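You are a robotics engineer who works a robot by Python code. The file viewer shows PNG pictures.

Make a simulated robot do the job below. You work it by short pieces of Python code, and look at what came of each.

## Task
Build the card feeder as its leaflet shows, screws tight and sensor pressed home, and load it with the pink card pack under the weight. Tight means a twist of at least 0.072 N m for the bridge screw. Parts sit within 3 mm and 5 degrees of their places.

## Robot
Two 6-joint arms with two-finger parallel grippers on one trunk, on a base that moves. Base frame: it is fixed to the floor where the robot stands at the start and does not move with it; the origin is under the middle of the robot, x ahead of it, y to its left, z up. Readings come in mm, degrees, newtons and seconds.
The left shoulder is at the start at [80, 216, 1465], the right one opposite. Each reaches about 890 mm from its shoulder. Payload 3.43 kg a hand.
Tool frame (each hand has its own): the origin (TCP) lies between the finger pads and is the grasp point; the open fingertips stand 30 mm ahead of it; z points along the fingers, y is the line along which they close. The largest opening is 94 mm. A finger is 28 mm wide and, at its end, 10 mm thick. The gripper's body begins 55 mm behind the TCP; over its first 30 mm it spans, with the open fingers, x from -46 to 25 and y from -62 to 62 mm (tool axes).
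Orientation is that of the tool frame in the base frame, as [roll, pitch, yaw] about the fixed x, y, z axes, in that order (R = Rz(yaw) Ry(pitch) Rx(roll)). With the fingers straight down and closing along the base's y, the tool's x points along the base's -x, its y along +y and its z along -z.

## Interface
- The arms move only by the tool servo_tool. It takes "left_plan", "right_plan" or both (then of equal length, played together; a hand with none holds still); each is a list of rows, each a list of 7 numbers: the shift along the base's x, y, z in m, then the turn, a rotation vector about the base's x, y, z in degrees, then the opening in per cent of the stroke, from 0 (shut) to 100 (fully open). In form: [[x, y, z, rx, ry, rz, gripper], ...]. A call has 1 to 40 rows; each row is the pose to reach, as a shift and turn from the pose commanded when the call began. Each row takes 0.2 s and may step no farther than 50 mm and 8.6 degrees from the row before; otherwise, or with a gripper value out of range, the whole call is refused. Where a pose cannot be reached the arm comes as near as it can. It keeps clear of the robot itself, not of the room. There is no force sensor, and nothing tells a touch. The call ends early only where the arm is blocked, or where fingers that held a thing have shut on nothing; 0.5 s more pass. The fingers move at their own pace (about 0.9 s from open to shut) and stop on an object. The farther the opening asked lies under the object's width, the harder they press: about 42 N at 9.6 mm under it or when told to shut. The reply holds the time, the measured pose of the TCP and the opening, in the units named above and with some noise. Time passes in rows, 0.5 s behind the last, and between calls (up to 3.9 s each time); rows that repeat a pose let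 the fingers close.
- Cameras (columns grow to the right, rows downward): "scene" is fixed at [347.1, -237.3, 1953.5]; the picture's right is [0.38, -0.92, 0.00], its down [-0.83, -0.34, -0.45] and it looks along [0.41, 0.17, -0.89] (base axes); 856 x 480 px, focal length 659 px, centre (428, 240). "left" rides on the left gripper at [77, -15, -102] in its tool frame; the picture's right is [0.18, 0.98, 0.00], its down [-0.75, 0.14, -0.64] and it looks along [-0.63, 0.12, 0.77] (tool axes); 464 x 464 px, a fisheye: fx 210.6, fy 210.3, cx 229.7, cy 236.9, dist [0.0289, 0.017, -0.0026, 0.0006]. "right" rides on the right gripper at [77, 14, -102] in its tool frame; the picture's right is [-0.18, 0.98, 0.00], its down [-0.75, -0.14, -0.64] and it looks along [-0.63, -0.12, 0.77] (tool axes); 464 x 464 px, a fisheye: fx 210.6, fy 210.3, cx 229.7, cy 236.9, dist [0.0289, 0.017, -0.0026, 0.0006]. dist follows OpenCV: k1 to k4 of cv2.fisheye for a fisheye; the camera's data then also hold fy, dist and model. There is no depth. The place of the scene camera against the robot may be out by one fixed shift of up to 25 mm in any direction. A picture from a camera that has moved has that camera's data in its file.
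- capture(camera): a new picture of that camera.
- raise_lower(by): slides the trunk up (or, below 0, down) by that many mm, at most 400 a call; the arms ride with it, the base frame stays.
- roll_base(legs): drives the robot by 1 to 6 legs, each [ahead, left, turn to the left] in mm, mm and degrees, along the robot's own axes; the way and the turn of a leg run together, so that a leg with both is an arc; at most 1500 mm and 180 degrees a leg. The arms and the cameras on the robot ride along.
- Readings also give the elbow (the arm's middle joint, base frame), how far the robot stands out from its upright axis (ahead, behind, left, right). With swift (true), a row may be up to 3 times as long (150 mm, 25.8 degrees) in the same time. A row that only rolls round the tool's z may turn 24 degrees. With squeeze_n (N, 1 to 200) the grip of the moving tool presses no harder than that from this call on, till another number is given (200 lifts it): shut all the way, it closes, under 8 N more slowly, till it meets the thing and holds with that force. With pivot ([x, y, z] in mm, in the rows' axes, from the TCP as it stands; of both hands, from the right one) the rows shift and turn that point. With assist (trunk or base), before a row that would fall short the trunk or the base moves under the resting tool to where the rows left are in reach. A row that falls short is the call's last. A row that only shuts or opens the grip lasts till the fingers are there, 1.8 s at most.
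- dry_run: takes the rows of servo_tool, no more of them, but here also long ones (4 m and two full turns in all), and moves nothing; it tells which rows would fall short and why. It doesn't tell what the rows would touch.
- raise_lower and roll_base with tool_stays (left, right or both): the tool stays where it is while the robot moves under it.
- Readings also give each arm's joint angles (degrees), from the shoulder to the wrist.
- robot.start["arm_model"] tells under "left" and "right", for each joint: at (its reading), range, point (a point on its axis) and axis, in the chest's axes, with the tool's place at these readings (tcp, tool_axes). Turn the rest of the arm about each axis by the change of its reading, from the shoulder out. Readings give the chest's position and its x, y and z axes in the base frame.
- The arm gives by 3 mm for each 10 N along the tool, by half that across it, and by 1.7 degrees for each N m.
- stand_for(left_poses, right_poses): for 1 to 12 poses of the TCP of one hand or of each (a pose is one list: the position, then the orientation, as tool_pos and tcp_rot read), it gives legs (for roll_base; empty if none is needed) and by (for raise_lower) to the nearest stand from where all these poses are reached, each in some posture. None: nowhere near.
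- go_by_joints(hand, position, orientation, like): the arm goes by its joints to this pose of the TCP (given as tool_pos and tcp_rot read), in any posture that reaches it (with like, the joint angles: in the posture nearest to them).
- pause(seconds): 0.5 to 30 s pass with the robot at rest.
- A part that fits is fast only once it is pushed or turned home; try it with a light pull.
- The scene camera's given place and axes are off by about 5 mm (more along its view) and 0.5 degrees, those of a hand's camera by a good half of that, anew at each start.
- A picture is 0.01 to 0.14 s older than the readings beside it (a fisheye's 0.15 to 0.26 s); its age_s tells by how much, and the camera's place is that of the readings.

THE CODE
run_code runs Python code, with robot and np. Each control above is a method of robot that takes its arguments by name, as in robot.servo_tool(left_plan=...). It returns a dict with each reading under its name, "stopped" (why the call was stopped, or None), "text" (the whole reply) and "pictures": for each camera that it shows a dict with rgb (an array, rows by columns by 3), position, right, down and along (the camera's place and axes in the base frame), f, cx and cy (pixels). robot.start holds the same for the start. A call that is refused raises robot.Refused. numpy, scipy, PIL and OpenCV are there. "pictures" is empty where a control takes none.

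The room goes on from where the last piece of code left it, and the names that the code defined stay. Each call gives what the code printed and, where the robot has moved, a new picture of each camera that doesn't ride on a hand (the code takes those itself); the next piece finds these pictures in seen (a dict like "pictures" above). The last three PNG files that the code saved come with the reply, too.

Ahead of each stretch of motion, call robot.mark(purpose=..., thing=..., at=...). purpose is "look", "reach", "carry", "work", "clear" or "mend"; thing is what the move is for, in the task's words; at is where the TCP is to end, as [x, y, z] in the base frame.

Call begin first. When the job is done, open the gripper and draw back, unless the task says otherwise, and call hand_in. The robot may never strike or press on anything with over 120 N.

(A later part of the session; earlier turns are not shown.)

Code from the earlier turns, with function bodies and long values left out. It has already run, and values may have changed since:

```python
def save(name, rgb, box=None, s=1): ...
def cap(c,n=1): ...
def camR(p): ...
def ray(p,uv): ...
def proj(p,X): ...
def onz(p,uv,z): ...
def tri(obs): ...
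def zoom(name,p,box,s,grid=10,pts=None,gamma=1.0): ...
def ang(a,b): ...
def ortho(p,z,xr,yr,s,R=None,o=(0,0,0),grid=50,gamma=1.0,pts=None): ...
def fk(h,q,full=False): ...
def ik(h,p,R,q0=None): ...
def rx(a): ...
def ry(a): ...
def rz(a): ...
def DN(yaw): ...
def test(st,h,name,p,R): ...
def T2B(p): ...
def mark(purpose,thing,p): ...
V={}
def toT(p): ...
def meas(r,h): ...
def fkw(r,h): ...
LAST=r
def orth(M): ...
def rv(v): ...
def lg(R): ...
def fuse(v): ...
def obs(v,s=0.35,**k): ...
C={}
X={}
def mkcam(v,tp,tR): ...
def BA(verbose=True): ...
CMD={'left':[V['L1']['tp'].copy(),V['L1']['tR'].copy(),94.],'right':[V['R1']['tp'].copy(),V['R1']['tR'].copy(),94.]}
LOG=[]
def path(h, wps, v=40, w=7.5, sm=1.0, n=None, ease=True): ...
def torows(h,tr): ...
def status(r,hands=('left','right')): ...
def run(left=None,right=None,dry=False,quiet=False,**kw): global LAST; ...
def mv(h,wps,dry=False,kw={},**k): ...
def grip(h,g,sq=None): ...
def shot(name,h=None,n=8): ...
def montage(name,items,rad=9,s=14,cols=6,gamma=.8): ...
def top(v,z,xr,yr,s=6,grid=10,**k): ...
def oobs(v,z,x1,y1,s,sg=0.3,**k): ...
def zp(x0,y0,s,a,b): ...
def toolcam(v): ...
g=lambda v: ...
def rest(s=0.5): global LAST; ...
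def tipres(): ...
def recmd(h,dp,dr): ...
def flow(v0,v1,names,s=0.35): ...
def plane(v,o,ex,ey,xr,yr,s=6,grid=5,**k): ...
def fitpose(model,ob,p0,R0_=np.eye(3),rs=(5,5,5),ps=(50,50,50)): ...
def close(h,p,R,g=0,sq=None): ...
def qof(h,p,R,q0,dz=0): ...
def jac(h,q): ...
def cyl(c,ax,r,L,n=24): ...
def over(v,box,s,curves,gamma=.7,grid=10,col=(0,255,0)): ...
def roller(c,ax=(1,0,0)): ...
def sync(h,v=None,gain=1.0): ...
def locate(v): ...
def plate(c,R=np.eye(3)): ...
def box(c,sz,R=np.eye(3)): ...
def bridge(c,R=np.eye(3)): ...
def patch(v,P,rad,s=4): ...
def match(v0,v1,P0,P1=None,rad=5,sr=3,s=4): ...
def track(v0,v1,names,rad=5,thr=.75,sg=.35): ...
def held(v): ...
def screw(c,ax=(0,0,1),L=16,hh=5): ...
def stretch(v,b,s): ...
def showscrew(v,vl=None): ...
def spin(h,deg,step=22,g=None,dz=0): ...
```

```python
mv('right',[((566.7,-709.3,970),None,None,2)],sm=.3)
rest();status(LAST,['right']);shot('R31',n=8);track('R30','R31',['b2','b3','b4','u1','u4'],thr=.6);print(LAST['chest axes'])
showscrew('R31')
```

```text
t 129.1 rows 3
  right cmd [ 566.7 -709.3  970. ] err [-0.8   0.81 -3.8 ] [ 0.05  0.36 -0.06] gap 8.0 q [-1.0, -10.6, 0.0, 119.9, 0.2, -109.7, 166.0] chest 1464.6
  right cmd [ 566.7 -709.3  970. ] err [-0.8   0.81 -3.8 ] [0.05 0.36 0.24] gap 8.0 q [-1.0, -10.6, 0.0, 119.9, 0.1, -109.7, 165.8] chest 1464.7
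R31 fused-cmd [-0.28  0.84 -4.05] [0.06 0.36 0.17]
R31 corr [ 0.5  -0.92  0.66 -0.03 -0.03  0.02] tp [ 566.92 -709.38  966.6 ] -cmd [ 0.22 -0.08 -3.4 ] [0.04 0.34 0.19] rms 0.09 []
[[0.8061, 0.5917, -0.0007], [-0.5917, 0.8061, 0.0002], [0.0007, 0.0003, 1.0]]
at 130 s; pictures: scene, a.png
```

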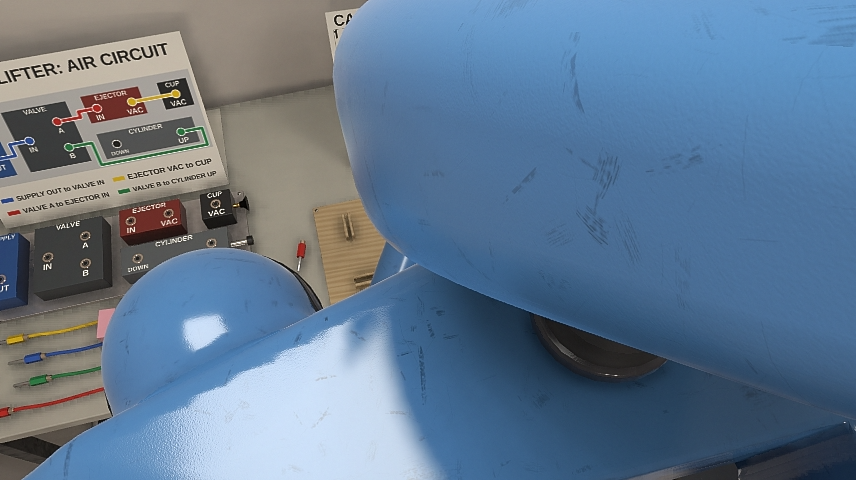

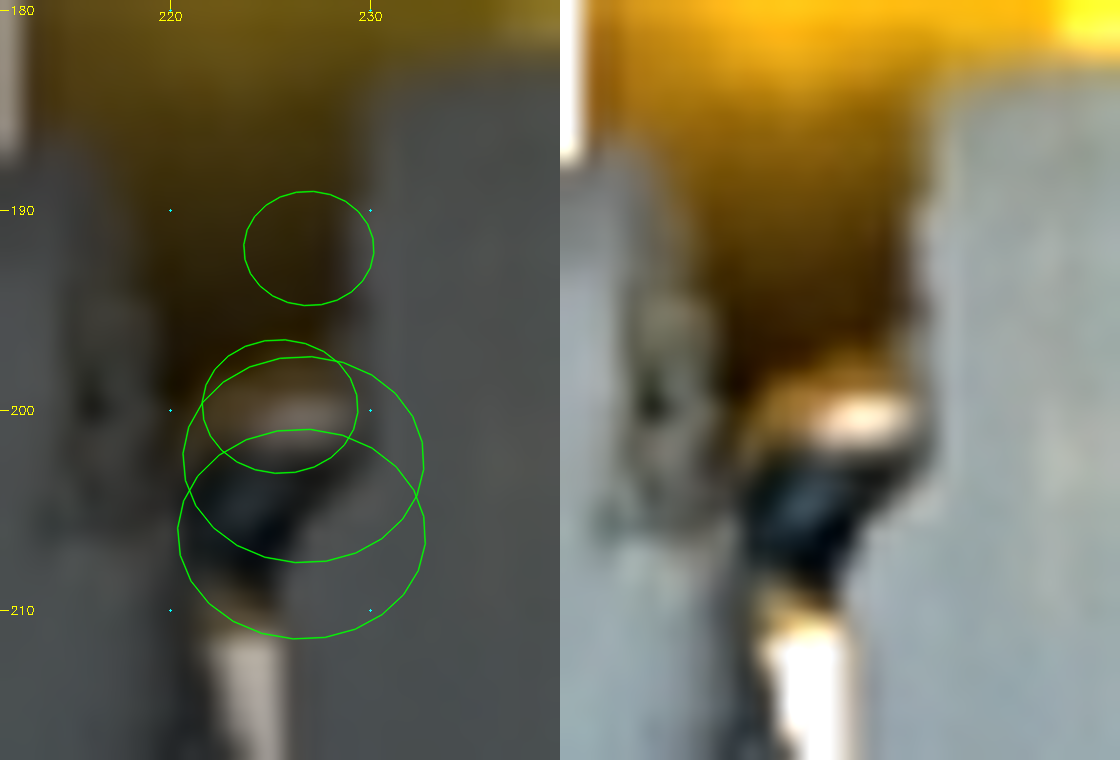

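```python
mark('clear','bridge screw',(566.7,-709.3,985))
close('right',(566.7,-709.3,967.5),None,17)
mark('reach','second bridge screw',(612.1,-933,899.3))
mv('right',[((566.7,-710,982),None,None,10),((575,-760,984),DN(-140),None),((610,-925,955),DN(0),20,40,8),((612.1,-933,938),None,None,16),((612.1,-933,912),None,None,11)])
rest();status(LAST,['right']);shot('R32',n=12)
montage('b.png',[('R32',n) for n in ('u2','u3','sen','sF','u1','u4')])
save('c.png',V['R32']['rgb'],None,2)
shot('L32',n=16);track('L19','L32',['b1','b2','t1','t2','t4'])
sc=screw((566.6,-709.3,941.8))
save('a.png',np.hstack([over('L32',(15,92,60,137),16,sc),zoom(None,V['L32'],(15,92,60,137),16,gamma=.8,grid=0)]))
```

```text
t 130.5 rows 2
  right cmd [ 566.7 -709.3  967.5] err [-0.21 -1.61  0.4 ] [-0.01 -0.17  0.24] gap 17.0 q [-0.8, -10.8, 0.0, 120.2, 0.0, -109.3, 165.6] chest 1465.2
t 136.4 rows 28
  right cmd [ 612.1 -933.   912. ] err [-0.14 -0.91 -0.8 ] [-0.1  0.2  0.2] gap 19.9 q [33.8, 5.8, 0.0, 92.4, -0.3, -98.2, -34.0] chest 1465.1
  right cmd [ 612.1 -933.   912. ] err [-0.06 -0.97 -0.4 ] [-0.3  0.2  0.1] gap 19.9 q [33.8, 5.8, 0.0, 92.5, -0.3, -98.3, -33.9] chest 1465.1
R32 fused-cmd [ 0.38 -0.41 -0.72] [-0.23  0.15  0.15]
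L32 fused-cmd [-1.02  2.08  0.6 ] [-0.07 -0.16  0.12]
L32 corr [-0.27  0.49 -0.31  0.02 -0.   -0.04] tp [ 614.7  -517.43 1005.29] -cmd [-1.3   2.57  0.29] [-0.05 -0.16  0.08] rms 0.07 []
at 137 s; pictures: scene, b.png, c.png, a.png
```

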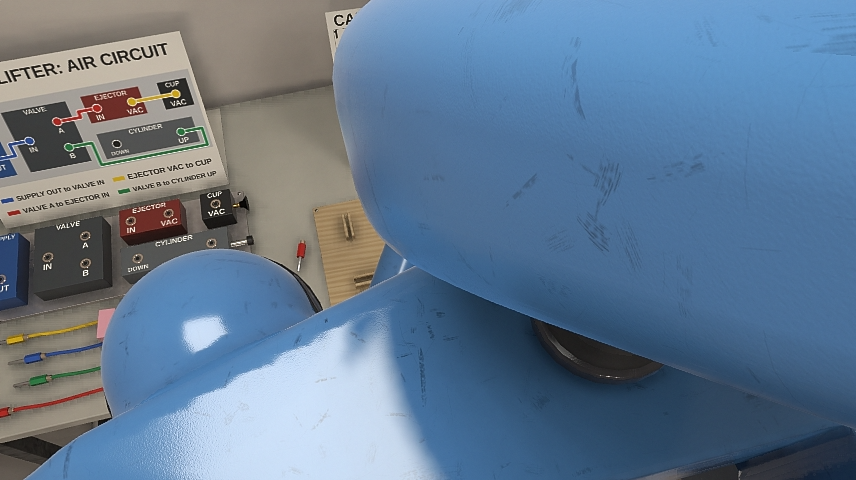

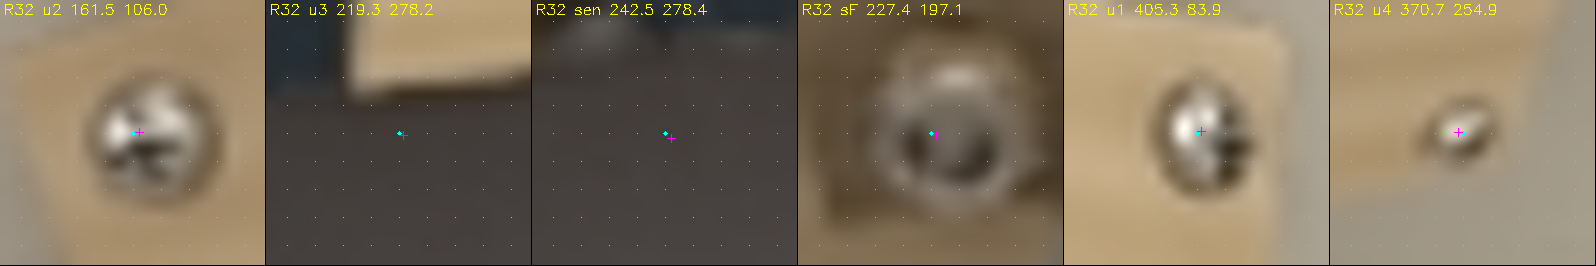

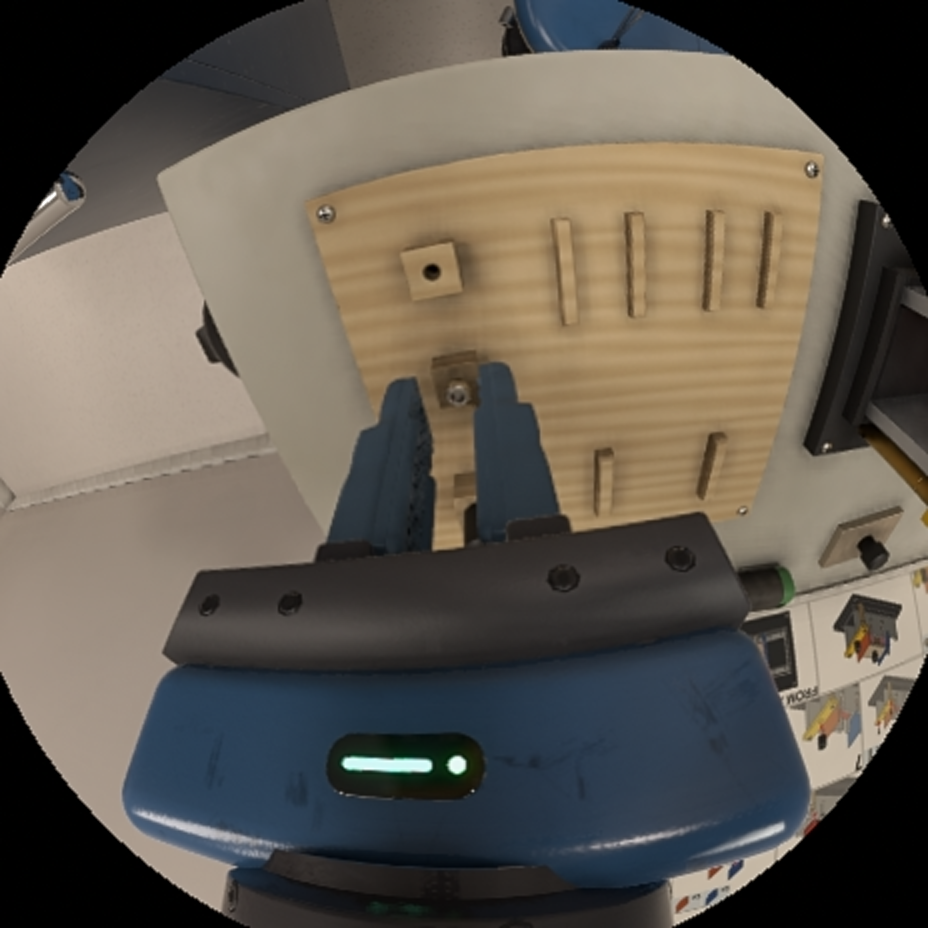

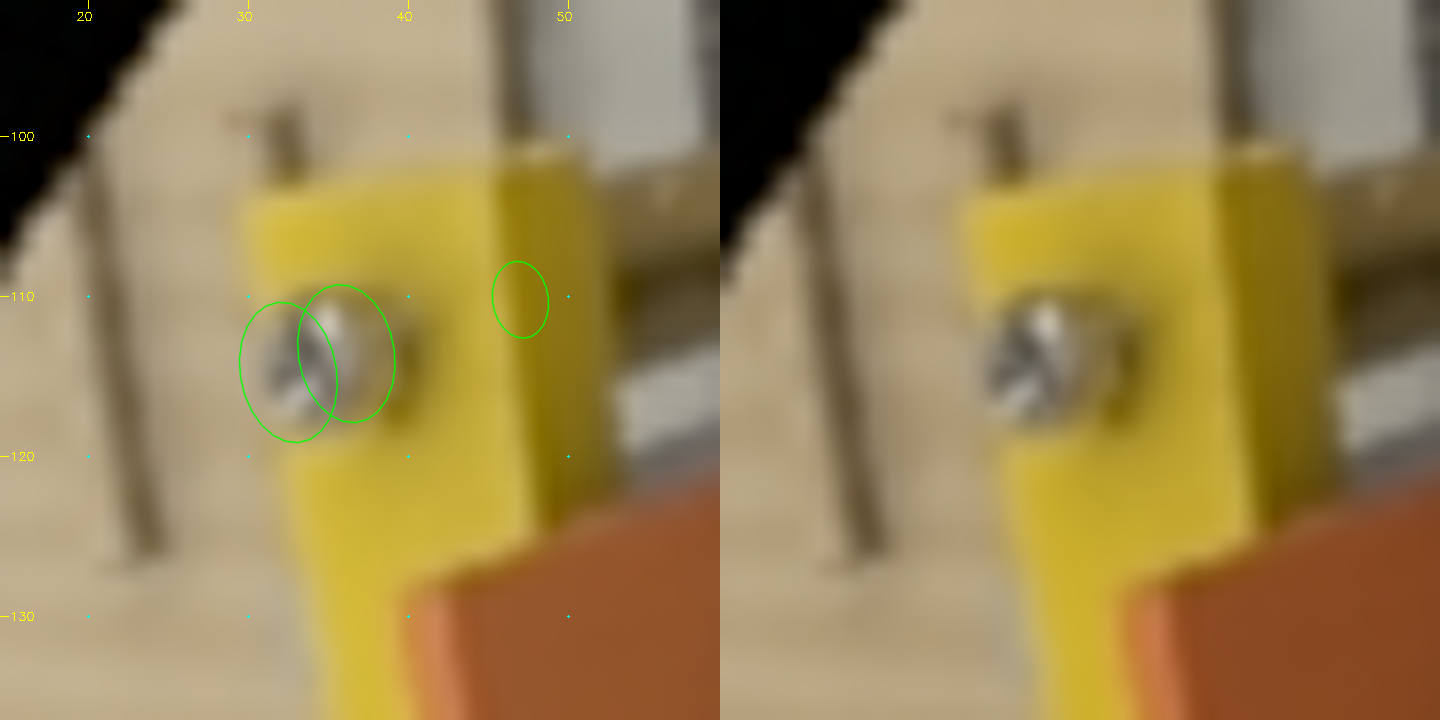

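```python
obs('R32',u2=(162.4,106.6),u1=(405.4,84.3),u4=(370.7,255.1),sF=(228.3,197.6))
locate('R32');print(onz(C['R32'],(228.3,197.6),874.45))
X['hold']=onz(C['R32'],(215.7,135.3),865);print(X['hold'])
sync('right','R32',.8)
mv('right',[((612.05,-932.9,907),DN(0),None,4),((612.05,-932.9,899.3),None,None,4)],sm=.5)
rest();shot('R33')
track('R32','R33',['u2','u1','u4','hold'])
```

```text
R32 corr [-0.53 -0.46  0.22  0.01  0.01 -0.02] tp [ 611.95 -933.87  911.5 ] -cmd [-0.15 -0.87 -0.5 ] [-0.21  0.17  0.13] rms 0.12 []
[ 612.11 -932.94  874.45]
[ 567.38 -933.1   865.  ]
t 138.2 rows 5
  right cmd [ 612.05 -932.9   899.3 ] err [1.82 0.07 1.3 ] [ 0.3  0.1 -0. ] gap 19.9 q [33.9, 5.9, 0.0, 90.2, 0.2, -96.3, -33.9] chest 1465.1
R33 fused-cmd [ 1.23 -0.16  0.95] [0.3  0.1  0.07]
R33 corr [-0.59  0.14 -0.55 -0.01 -0.01  0.03] tp [ 612.69 -932.92  899.7 ] -cmd [ 0.64 -0.02  0.4 ] [0.29 0.09 0.1 ] rms 0.07 []
at 139 s; pictures: scene
```

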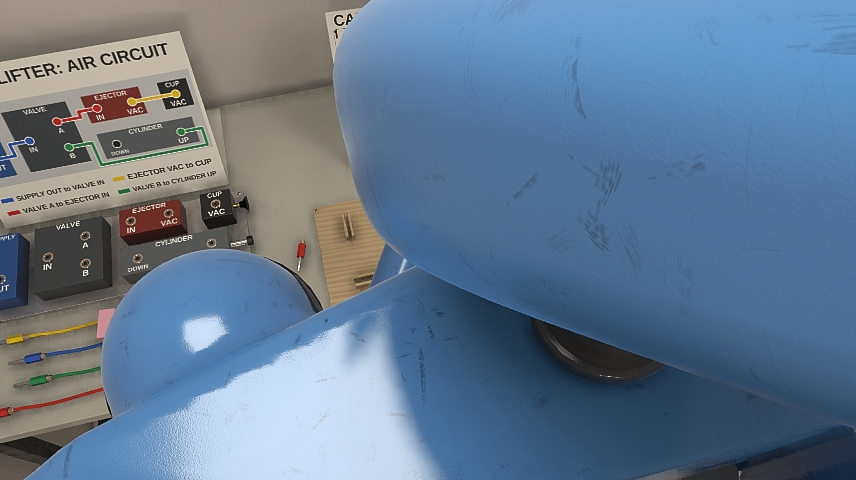

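```python
sync('right','R33',.6)
r=close('right',(612.08,-932.93,899.3),DN(0),0,20)
assert 5.5<r['right_finger_gap']<9.5
shot('R34');track('R32','R34',['u2','u1','u4','hold'])
soff=(np.array([612.1,-932.95,874.5])-C['R34']['tp'])@C['R34']['tR'];print('screw in tool',soff)
mark('carry','second bridge screw',(666,-708.6,967))
mv('right',[((612.08,-932.93,922),None,None,10),((618,-900,965),DN(35),None,40,8),((664,-735,992),DN(160),None,40,8),((666.2,-708.4,990),None,None,12),((666.2,-708.4,984.5),None,None,4)])
rest();status(LAST,['right']);shot('R35',n=16)
showscrew('R35')
save('c.png',V['R35']['rgb'],None,2)
montage('b.png',[('R35',n) for n in ('b2','b3','b4','u1','u4','hC','t3','u3')])
```

```text
t 140.6 rows 2
  right cmd [ 612.08 -932.93  899.3 ] err [1.77 0.24 1.3 ] [-0.1 -0.1  0.1] gap 8.2 q [33.8, 5.7, 0.0, 90.4, 0.0, -95.9, -33.8] chest 1465.1
R34 fused-cmd [1.17 0.43 0.58] [-0.13 -0.09  0.14]
R34 corr [-0.6  -0.39 -0.48 -0.01 -0.01 -0.02] tp [ 612.65 -932.89  899.4 ] -cmd [0.57 0.04 0.1 ] [-0.14 -0.1   0.12] rms 0.06 []
screw in tool [ 0.59  0.   24.9 ]
t 146.7 rows 28
  right cmd [ 666.2 -708.4  984.5] err [-1.14  0.95  0.2 ] [0.29 0.21 0.2 ] gap 8.1 q [-0.7, 5.5, 0.0, 106.0, 0.2, -111.6, -159.3] chest 1465.1
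  right cmd [ 666.2 -708.4  984.5] err [-1.06  0.89  0.2 ] [0.26 0.12 0.2 ] gap 8.1 q [-0.7, 5.5, 0.0, 106.0, 0.2, -111.6, -159.3] chest 1465.1
R35 fused-cmd [-0.52  0.43 -0.32] [0.26 0.15 0.19]
at 147 s; pictures: scene, a.png, c.png, b.png
```

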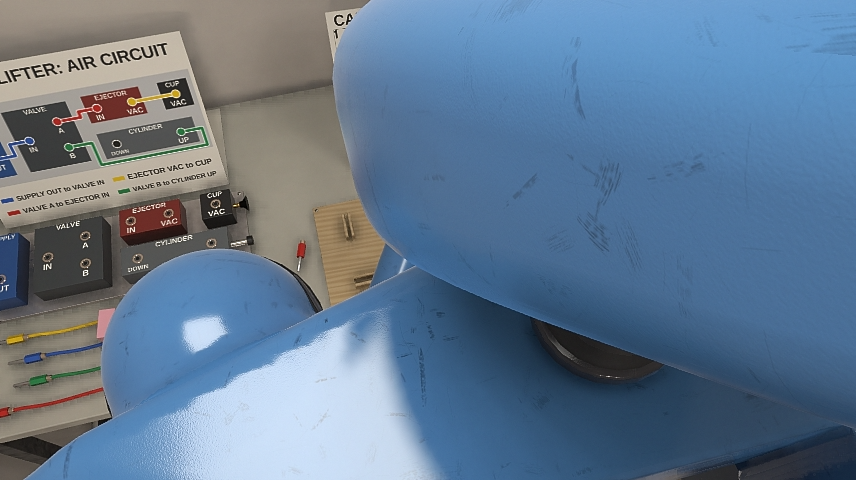

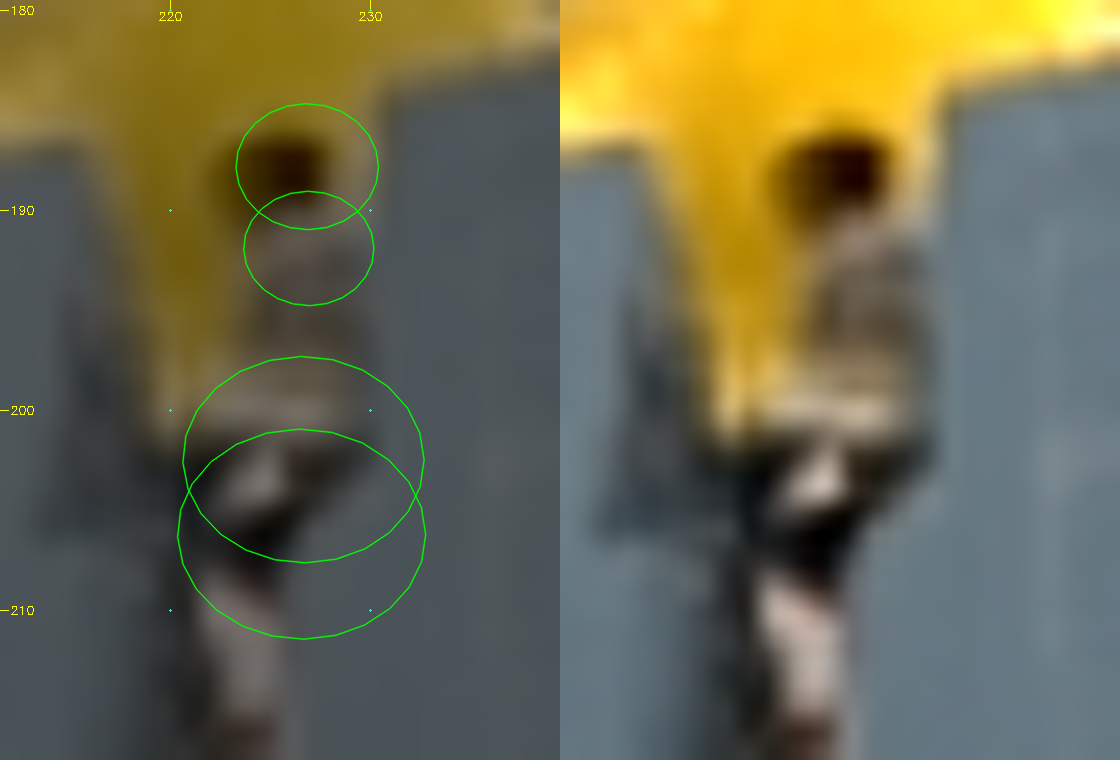

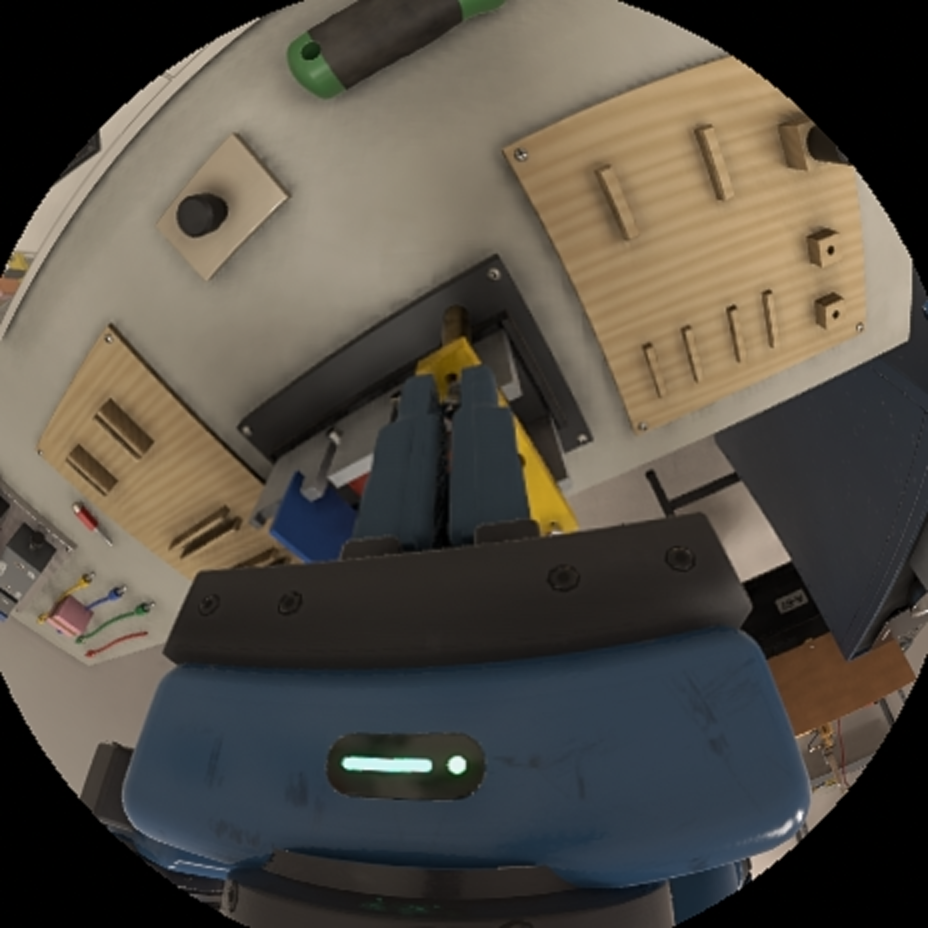

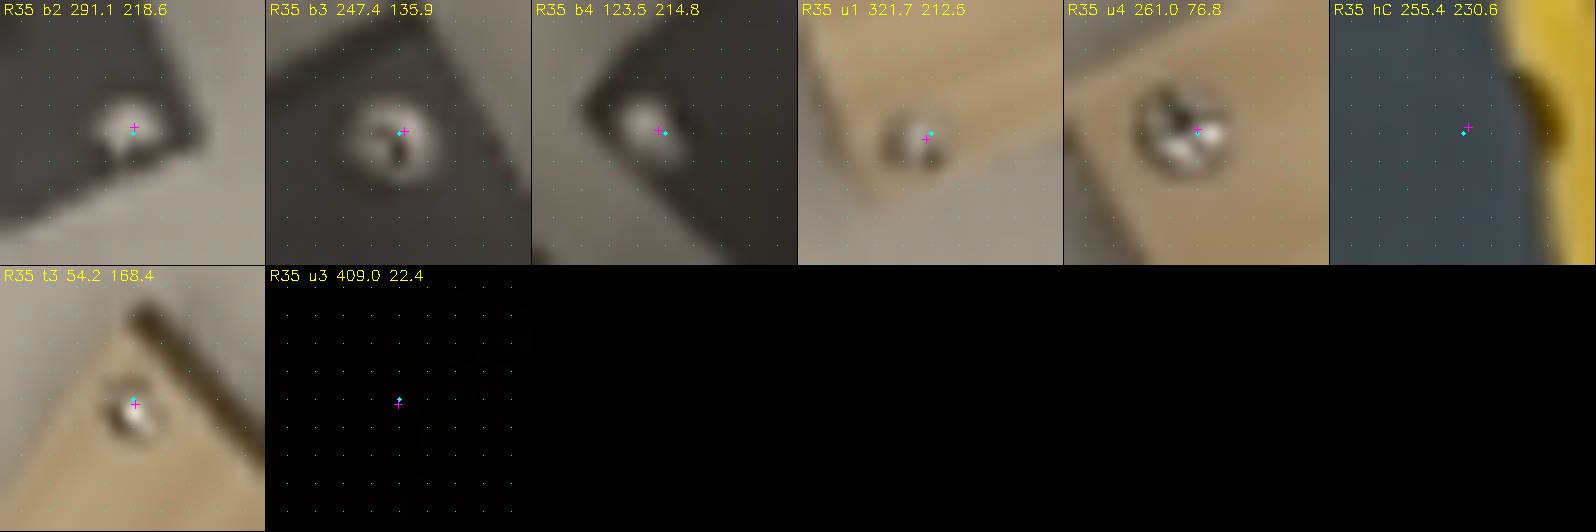

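```python
obs('R35',b2=(290.8,218.8),b3=(246.7,136.6),b4=(122.9,214.8),u1=(321.0,212.6),u4=(260,76.8),t3=(54,169))
locate('R35');hf=onz(C['R35'],(225.0,188.8),933.2);print('hole',hf);X['hF']=hf
LM35=['b2','b3','b4','u1','u4','t3']
sync('right','R35',.8)
tgt=np.array([hf[0],hf[1],981])-DN(160)@[.25,0,0]
mv('right',[(tgt,DN(160),None,2)],sm=.5)
rest();shot('R36',n=16);track('R35','R36',LM35);showscrew('R36')
```

```text
R35 corr [-0.09 -0.8  -0.04 -0.01  0.   -0.02] tp [ 665.6  -708.77  984.14] -cmd [-0.6  -0.37 -0.36] [0.25 0.16 0.17] rms 0.22 []
hole [ 666.36 -707.23  933.2 ]
t 148.1 rows 3
  right cmd [ 666.12 -707.14  981.  ] err [-0.34 -0.84  0.1 ] [0.26 0.12 0.2 ] gap 8.1 q [-1.0, 5.3, 0.0, 105.6, 0.2, -111.0, -159.1] chest 1465.1
R36 fused-cmd [-0.91 -0.3  -0.13] [0.28 0.12 0.18]
lost u1 0.72
R36 corr [0.04 0.09 0.58 0.   0.02 0.01] tp [ 665.25 -707.36  981.45] -cmd [-0.87 -0.22  0.45] [0.29 0.14 0.19] rms 0.22 []
at 149 s; pictures: scene, a.png
```

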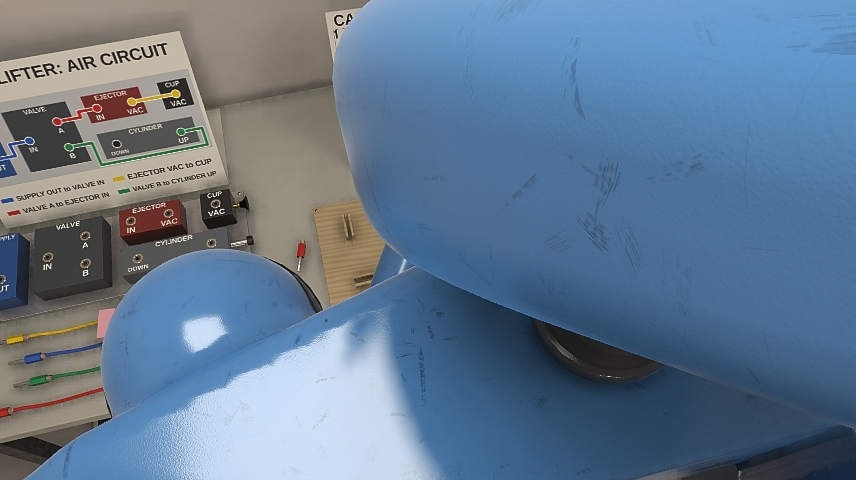

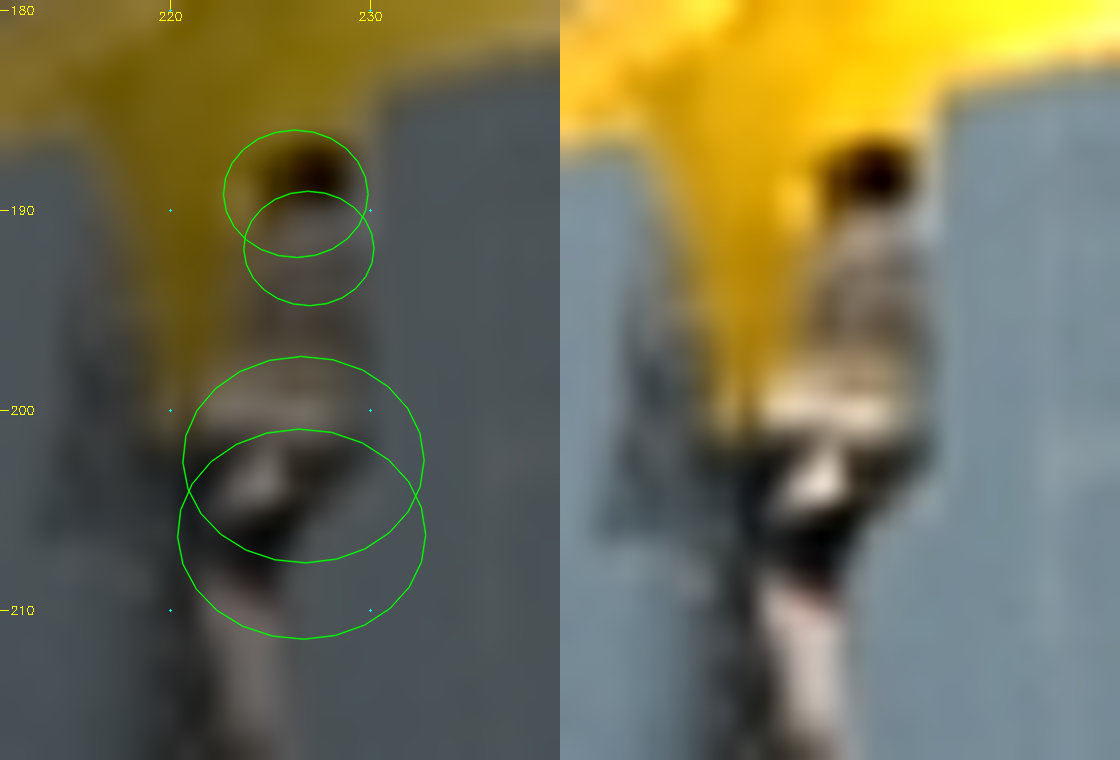

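```python
sync('right','R36',.8)
mv('right',[((666.25,-707.3,980.7),DN(160),None,1.2),((666.25,-707.3,975.5),None,None,2.5)],sm=.4)
e=meas(LAST,'right')[0]-CMD['right'][0]
assert e[2]<1.8
mv('right',[((666.0,-708.65,971),None,None,1.7)],sm=.4)
rest();status(LAST,['right']);shot('R37',n=12);track('R35','R37',LM35,thr=.6);showscrew('R37')
```

```text
t 149.6 rows 4
  right cmd [ 666.25 -707.3   975.5 ] err [1.91 1.04 0.5 ] [-0.35 -0.08 -0.4 ] gap 8.1 q [-1.4, 5.2, 0.0, 104.8, -0.4, -109.8, -158.3] chest 1465.1
t 150.7 rows 4
  right cmd [ 666.   -708.65  971.  ] err [ 1.2  -0.62  0.5 ] [-0.39 -0.18 -0.4 ] gap 8.1 q [-1.0, 4.9, 0.0, 104.4, -0.4, -109.1, -158.7] chest 1465.1
  right cmd [ 666.   -708.65  971.  ] err [ 1.54 -0.49  0.6 ] [-0.39 -0.18 -0.4 ] gap 8.1 q [-1.1, 4.9, 0.0, 104.4, -0.4, -109.1, -158.7] chest 1465.1
R37 fused-cmd [ 0.7  -0.33  0.87] [-0.38 -0.16 -0.35]
R37 corr [-0.13  0.49  0.05  0.02 -0.01  0.03] tp [ 666.57 -708.49  971.92] -cmd [0.57 0.16 0.92] [-0.36 -0.16 -0.32] rms 0.07 []
at 151 s; pictures: scene, a.png
```

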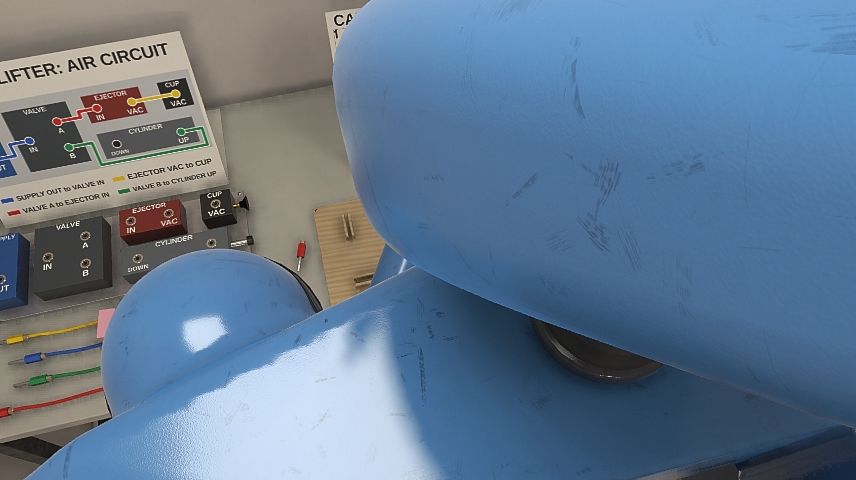

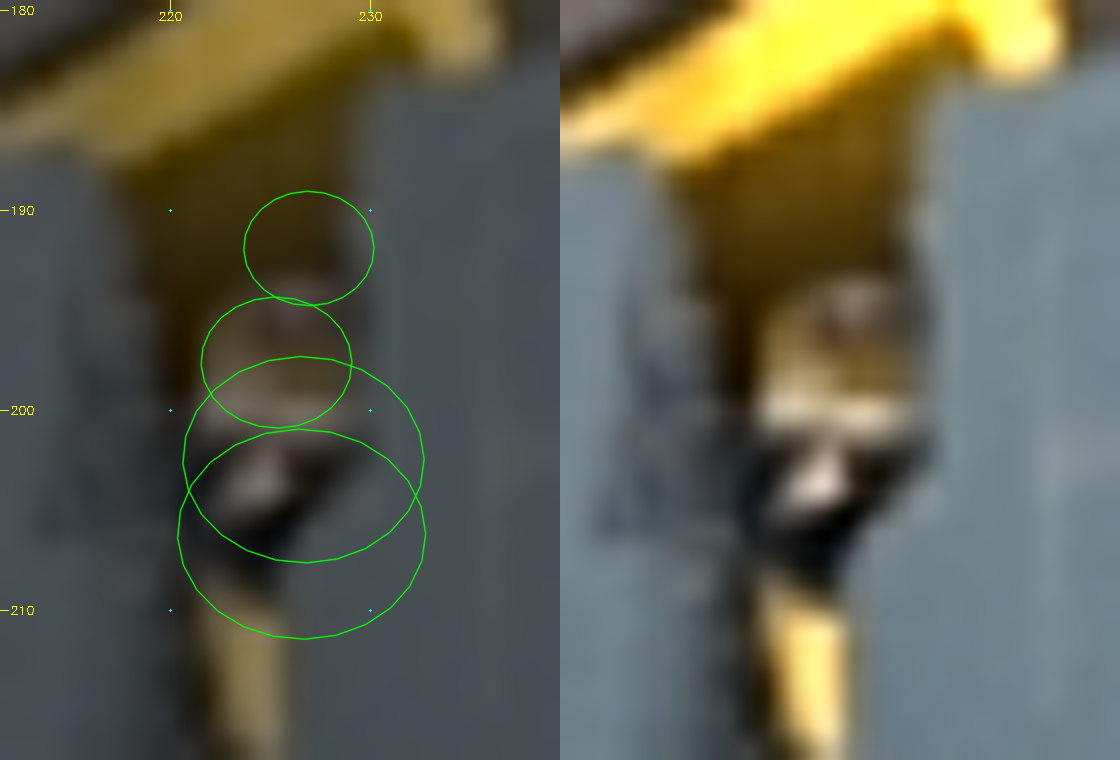

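```python
sync('right','R37',.7)
mark('work','second bridge screw',(666,-708.65,964))
mv('right',[((665.8,-708.6,970.3),DN(160),None,1.2),((665.8,-708.6,965.8),None,None,1.7)],sm=.4)
rest();status(LAST,['right']);shot('R38',n=8);track('R35','R38',LM35,thr=.6);print(LAST['chest axes'])
if C['R38']['tp'][2]<968.3:
    run(right=spin('right',325))
    rest();status(LAST,['right']);shot('R39',n=12);track('R35','R39',LM35,thr=.6);print(LAST['chest axes']);showscrew('R39')
else: showscrew('R38')
```

```text
t 152.5 rows 5
  right cmd [ 665.8 -708.6  965.8] err [ 0.44 -0.96  1.4 ] [-0.2  -0.25  0.1 ] gap 8.1 q [-0.8, 4.8, 0.0, 103.5, 0.0, -108.1, -159.2] chest 1465.1
  right cmd [ 665.8 -708.6  965.8] err [ 0.44 -0.96  1.4 ] [-0.16 -0.15  0.1 ] gap 8.1 q [-0.8, 4.8, 0.0, 103.5, 0.0, -108.2, -159.2] chest 1465.0
R38 fused-cmd [ 0.59 -0.01  0.97] [-0.08 -0.09  0.11]
R38 corr [-0.28 -0.05  0.18  0.01 -0.01 -0.03] tp [ 666.11 -708.66  966.95] -cmd [ 0.31 -0.06  1.15] [-0.07 -0.11  0.08] rms 0.11 []
[[0.8061, 0.5918, 0.0004], [-0.5918, 0.8061, -0.0001], [-0.0004, -0.0002, 1.0]]
t 156.5 rows 16
  right cmd [ 665.8 -708.6  965.8] err [-1.12 -0.56 -0.5 ] [-0.32  0.02 -0.3 ] gap 8.1 q [-1.0, 4.9, 0.0, 103.4, -0.3, -108.3, 166.2] chest 1465.7
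  right cmd [ 665.8 -708.6  965.8] err [-1.12 -0.56 -0.5 ] [-0.34  0.12 -0.3 ] gap 8.1 q [-1.0, 4.8, 0.0, 103.4, -0.3, -108.3, 166.2] chest 1465.7
R39 fused-cmd [-0.3  -0.46 -0.34] [-0.3   0.13 -0.26]
lost b2 0.3
lost t3 0.0
R39 corr [ 0.61  0.35  0.2   0.01 -0.01 -0.01] tp [ 666.1  -708.71  965.65] -cmd [ 0.3  -0.11 -0.15] [-0.29  0.12 -0.27] rms 0.11 []
[[0.8061, 0.5918, 0.0], [-0.5918, 0.8061, 0.0004], [0.0002, -0.0003, 1.0]]
at 157 s; pictures: scene, a.png
```

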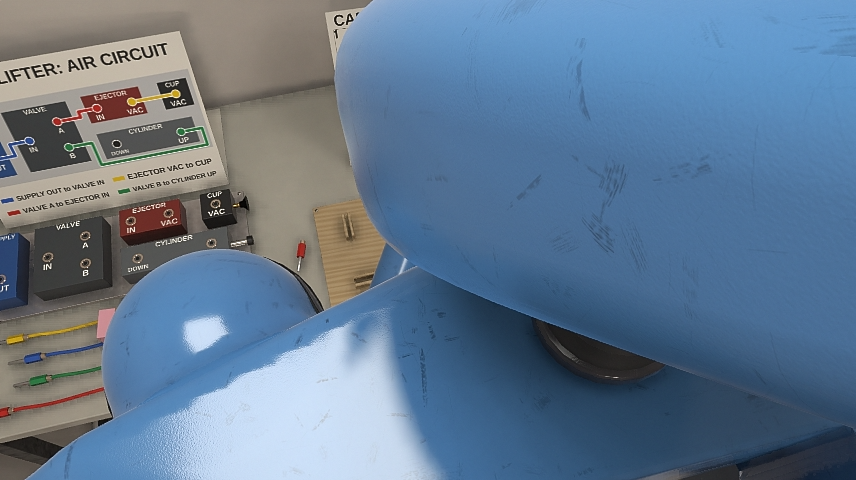

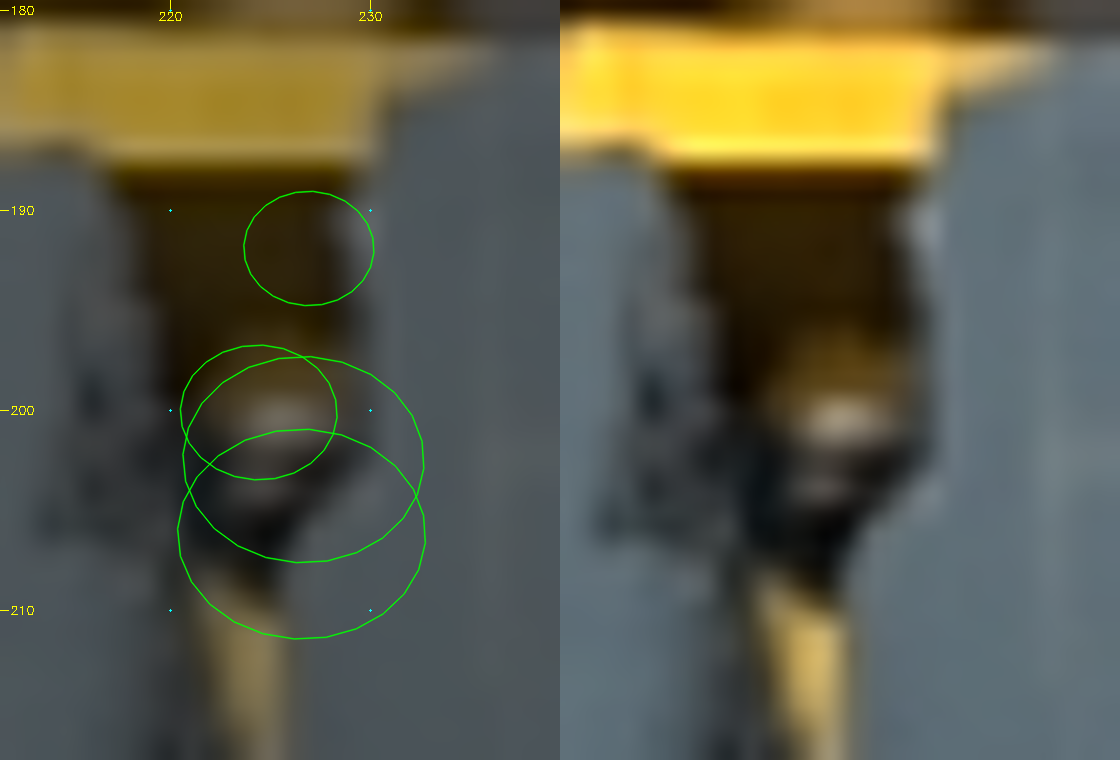

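```python
K=[40]
def snap(ref,lm,n=10):
    v='R%d'%K[0];K[0]+=1;shot(v,n=n);track(ref,v,lm,thr=.6);return v
obs('R39',**{});LM39=['b3','b4','u1','u4']
OPEN=[];SHUT=[]
def stroke(refA,lmA,refB,lmB,z,deg=325,sq=42):
    p=CMD['right'][0].copy();p[2]=z
    if abs(z-CMD['right'][0][2])>.05: run(right=[(p,CMD['right'][1],CMD['right'][2]),(p,CMD['right'][1],14.)])
    else: grip('right',14)
    OPEN.append(snap(refB,lmB))
    assert C[OPEN[-1]]['tp'][2]>963.7
    tr=spin('right',-325);tr.append((tr[-1][0],tr[-1][1],0.));run(right=tr,squeeze_n=sq)
    SHUT.append(snap(refA,lmA))
    assert 6.5<LAST['right_finger_gap']<9
    run(right=spin('right',deg));print(LAST['chest axes'][2])
stroke('R38',LM35,'R39',LM39,965.8)
def heads(vs,b=(210,188,242,220),s=12):
    save('a.png',np.hstack([zoom(None,V[v],b,s,gamma=.55,grid=0) for v in vs]))
heads(OPEN+SHUT)
```

```text
t 157.9 rows 1
  right cmd [ 665.8 -708.6  965.8] err [-0.37  1.49 -0.5 ] [0.07 0.12 0.2 ] gap 14.4 q [-1.0, 4.9, 0.0, 103.3, -0.1, -108.2, 166.0] chest 1465.6
R40 fused-cmd [-0.04  1.24 -0.62] [0.03 0.13 0.14]
lost u1 0.0
R40 corr [ 0.89 -0.22  0.13 -0.02 -0.02 -0.09] tp [ 666.65 -707.58  965.31] -cmd [ 0.85  1.02 -0.49] [0.01 0.11 0.05] rms 0.2 []
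t 162.3 rows 17
  right cmd [ 665.8 -708.6  965.8] err [ 0.54  0.7  -0.1 ] [-0.25  0.2   0.2 ] gap 7.6 q [-1.0, 4.9, 0.0, 103.2, -0.3, -108.3, -159.2] chest 1465.6
R41 fused-cmd [ 0.57  0.71 -0.35] [-0.25  0.24  0.22]
R41 corr [-0.06 -0.62  0.11 -0.04  0.01 -0.03] tp [ 666.31 -708.51  965.56] -cmd [ 0.51  0.09 -0.24] [-0.29  0.25  0.19] rms 0.14 []
t 165.9 rows 16
  right cmd [ 665.8 -708.6  965.8] err [ 0.42  0.54 -0.6 ] [-0.24  0.14 -0.2 ] gap 7.6 q [-1.0, 4.8, 0.0, 103.2, -0.3, -108.3, 166.3] chest 1465.0
[0.0008, -0.0001, 1.0]
at 166 s; pictures: scene, a.png
```

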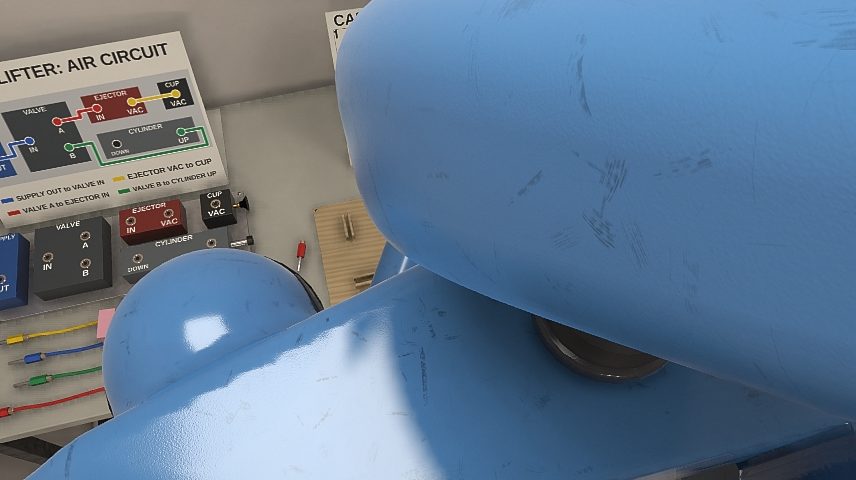

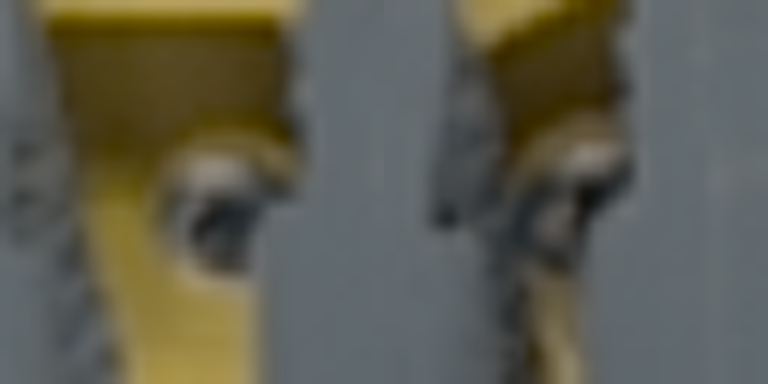

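```python
stroke('R38',LM35,'R39',LM39,965.2)
def hview(vs,P,z=938.2,name='a.png'):
    ims=[top(v,z,(P[0]-12,P[0]+12),(P[1]-8,P[1]+8),16,grid=0,gamma=.55,pts=[(P[0]+a,P[1]+b) for a,b in((0,0),(4.2,0),(-4.2,0),(0,4.2),(0,-4.2))])[:380,:254] for v in vs]
    save(name,np.hstack(ims))
hview(OPEN+SHUT,X['pF'])
```

```text
t 166.8 rows 2
  right cmd [ 665.8 -708.6  965.2] err [0.56 0.56 0.7 ] [-0.12 -0.34 -0.1 ] gap 13.7 q [-0.9, 4.6, 0.0, 103.6, -0.1, -107.9, 166.1] chest 1464.6
R42 fused-cmd [ 0.99 -0.01  0.38] [-0.07 -0.25 -0.09]
lost u1 0.54
R42 corr [-0.43  0.19  0.05 -0.01  0.01 -0.05] tp [ 666.36 -708.42  965.63] -cmd [0.56 0.18 0.43] [-0.08 -0.24 -0.15] rms 0.16 []
t 171.1 rows 17
  right cmd [ 665.8 -708.6  965.2] err [0.48 0.62 0.1 ] [ 0.03  0.09 -0.1 ] gap 7.6 q [-0.9, 4.9, 0.0, 103.2, -0.1, -108.2, -158.9] chest 1464.6
R43 fused-cmd [ 0.8  -0.02 -0.52] [ 0.01  0.13 -0.14]
R43 corr [-0.39 -0.23  0.21 -0.04  0.04 -0.03] tp [ 666.21 -708.85  964.89] -cmd [ 0.41 -0.25 -0.31] [-0.03  0.16 -0.17] rms 0.14 []
t 174.7 rows 16
  right cmd [ 665.8 -708.6  965.2] err [0.28 0.52 0.1 ] [-0.12  0.07 -0.3 ] gap 7.6 q [-0.9, 4.7, 0.0, 103.3, -0.1, -108.0, 166.2] chest 1465.1
[0.0002, -0.0004, 1.0]
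at 175 s; pictures: scene, a.png
```

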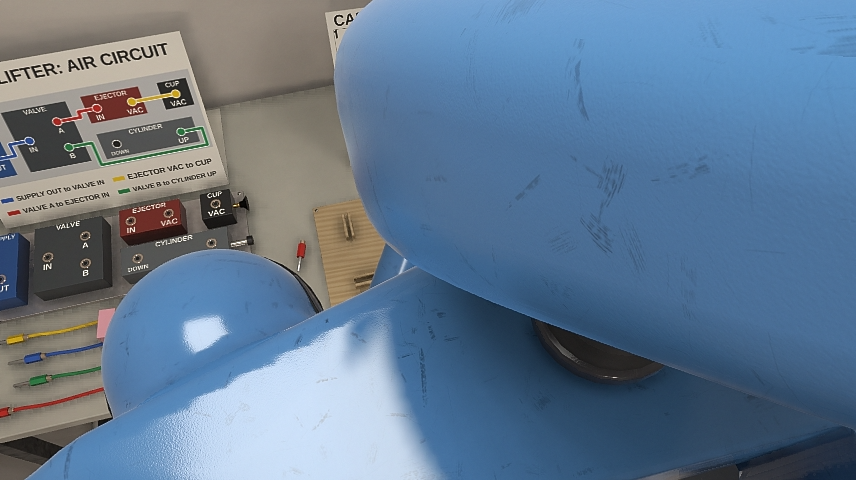

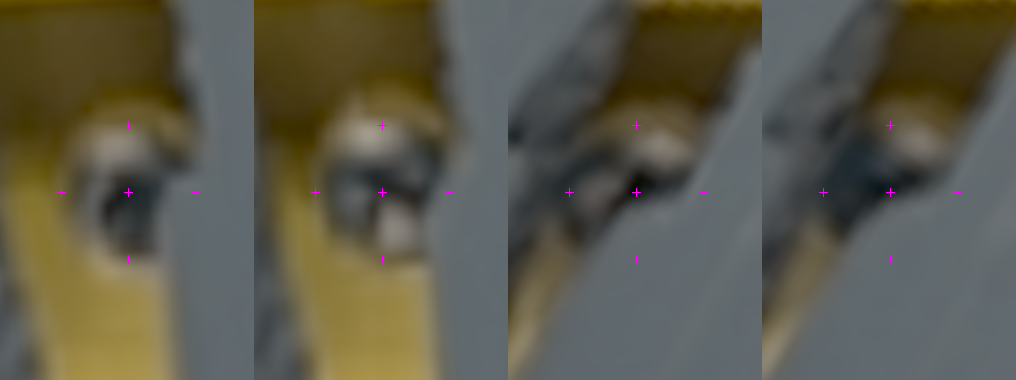

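```python
stroke('R38',LM35,'R39',LM39,965.2)
hview(OPEN+SHUT,X['pF'])
```

```text
t 175.5 rows 1
  right cmd [ 665.8 -708.6  965.2] err [0.66 0.86 0.  ] [ 0.  0. -0.] gap 13.5 q [-0.9, 4.8, 0.0, 103.2, 0.0, -108.0, 165.9] chest 1465.0
R44 fused-cmd [0.73 0.47 0.18] [-0.    0.05  0.02]
lost u1 0.58
R44 corr [-0.09 -0.37 -0.59 -0.03  0.   -0.03] tp [ 666.44 -708.49  964.79] -cmd [ 0.64  0.11 -0.41] [-0.04  0.05 -0.02] rms 0.15 []
t 179.8 rows 17
  right cmd [ 665.8 -708.6  965.2] err [-1.01 -0.4  -0.1 ] [-0.15  0.16  0.2 ] gap 7.7 q [-1.1, 4.8, 0.0, 103.3, -0.2, -108.2, -159.2] chest 1465.0
R45 fused-cmd [-0.71 -0.31 -0.32] [-0.16  0.13  0.23]
R45 corr [ 0.63  0.36  0.02 -0.03  0.03 -0.05] tp [ 665.72 -708.55  964.89] -cmd [-0.08  0.05 -0.31] [-0.19  0.16  0.18] rms 0.23 []
t 183.4 rows 16
  right cmd [ 665.8 -708.6  965.2] err [-1.  -0.9 -0.2] [-0.24  0.14 -0.4 ] gap 7.7 q [-0.9, 4.9, 0.0, 103.1, -0.2, -108.3, 166.2] chest 1464.5
[-0.0001, -0.0003, 1.0]
at 183 s; pictures: scene, a.png
```

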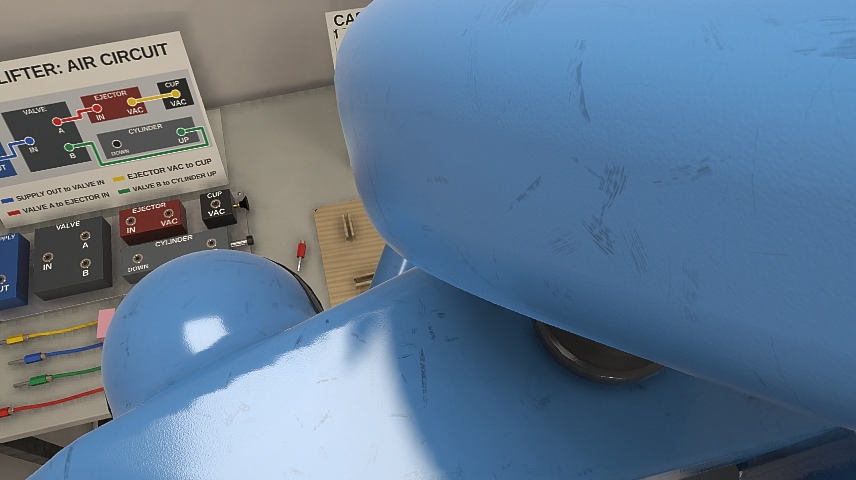

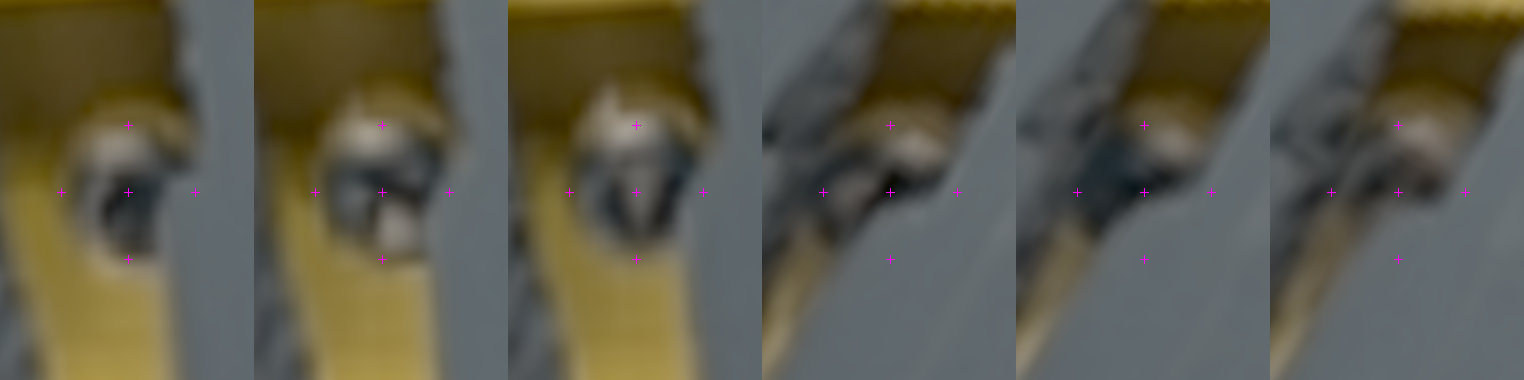

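```python
def openlook(refB,lmB):
    grip('right',14);OPEN.append(snap(refB,lmB,n=16))
def again(refA,lmA,deg=325,sq=42):
    assert C[OPEN[-1]]['tp'][2]>963.6
    tr=spin('right',-deg);tr.append((tr[-1][0],tr[-1][1],0.));run(right=tr,squeeze_n=sq)
    if deg>300: SHUT.append(snap(refA,lmA))
    assert 6.5<LAST['right_finger_gap']<9
    run(right=spin('right',deg));print(LAST['chest axes'][2])
openlook('R39',['b3','b4','u4'])
hview(OPEN,X['pF'])
```

```text
t 184.1 rows 1
  right cmd [ 665.8 -708.6  965.2] err [ 0.96  1.27 -0.1 ] [-0.17 -0.15  0.2 ] gap 13.6 q [-1.2, 4.7, 0.0, 103.4, -0.3, -107.9, 166.0] chest 1464.0
R46 fused-cmd [ 0.96  1.5  -0.7 ] [-0.21 -0.16  0.19]
R46 corr [ 0.02 -0.61  0.21 -0.02  0.   -0.09] tp [ 666.79 -707.71  964.71] -cmd [ 0.99  0.89 -0.49] [-0.23 -0.16  0.1 ] rms 0.24 []
at 184 s; pictures: scene, a.png
```

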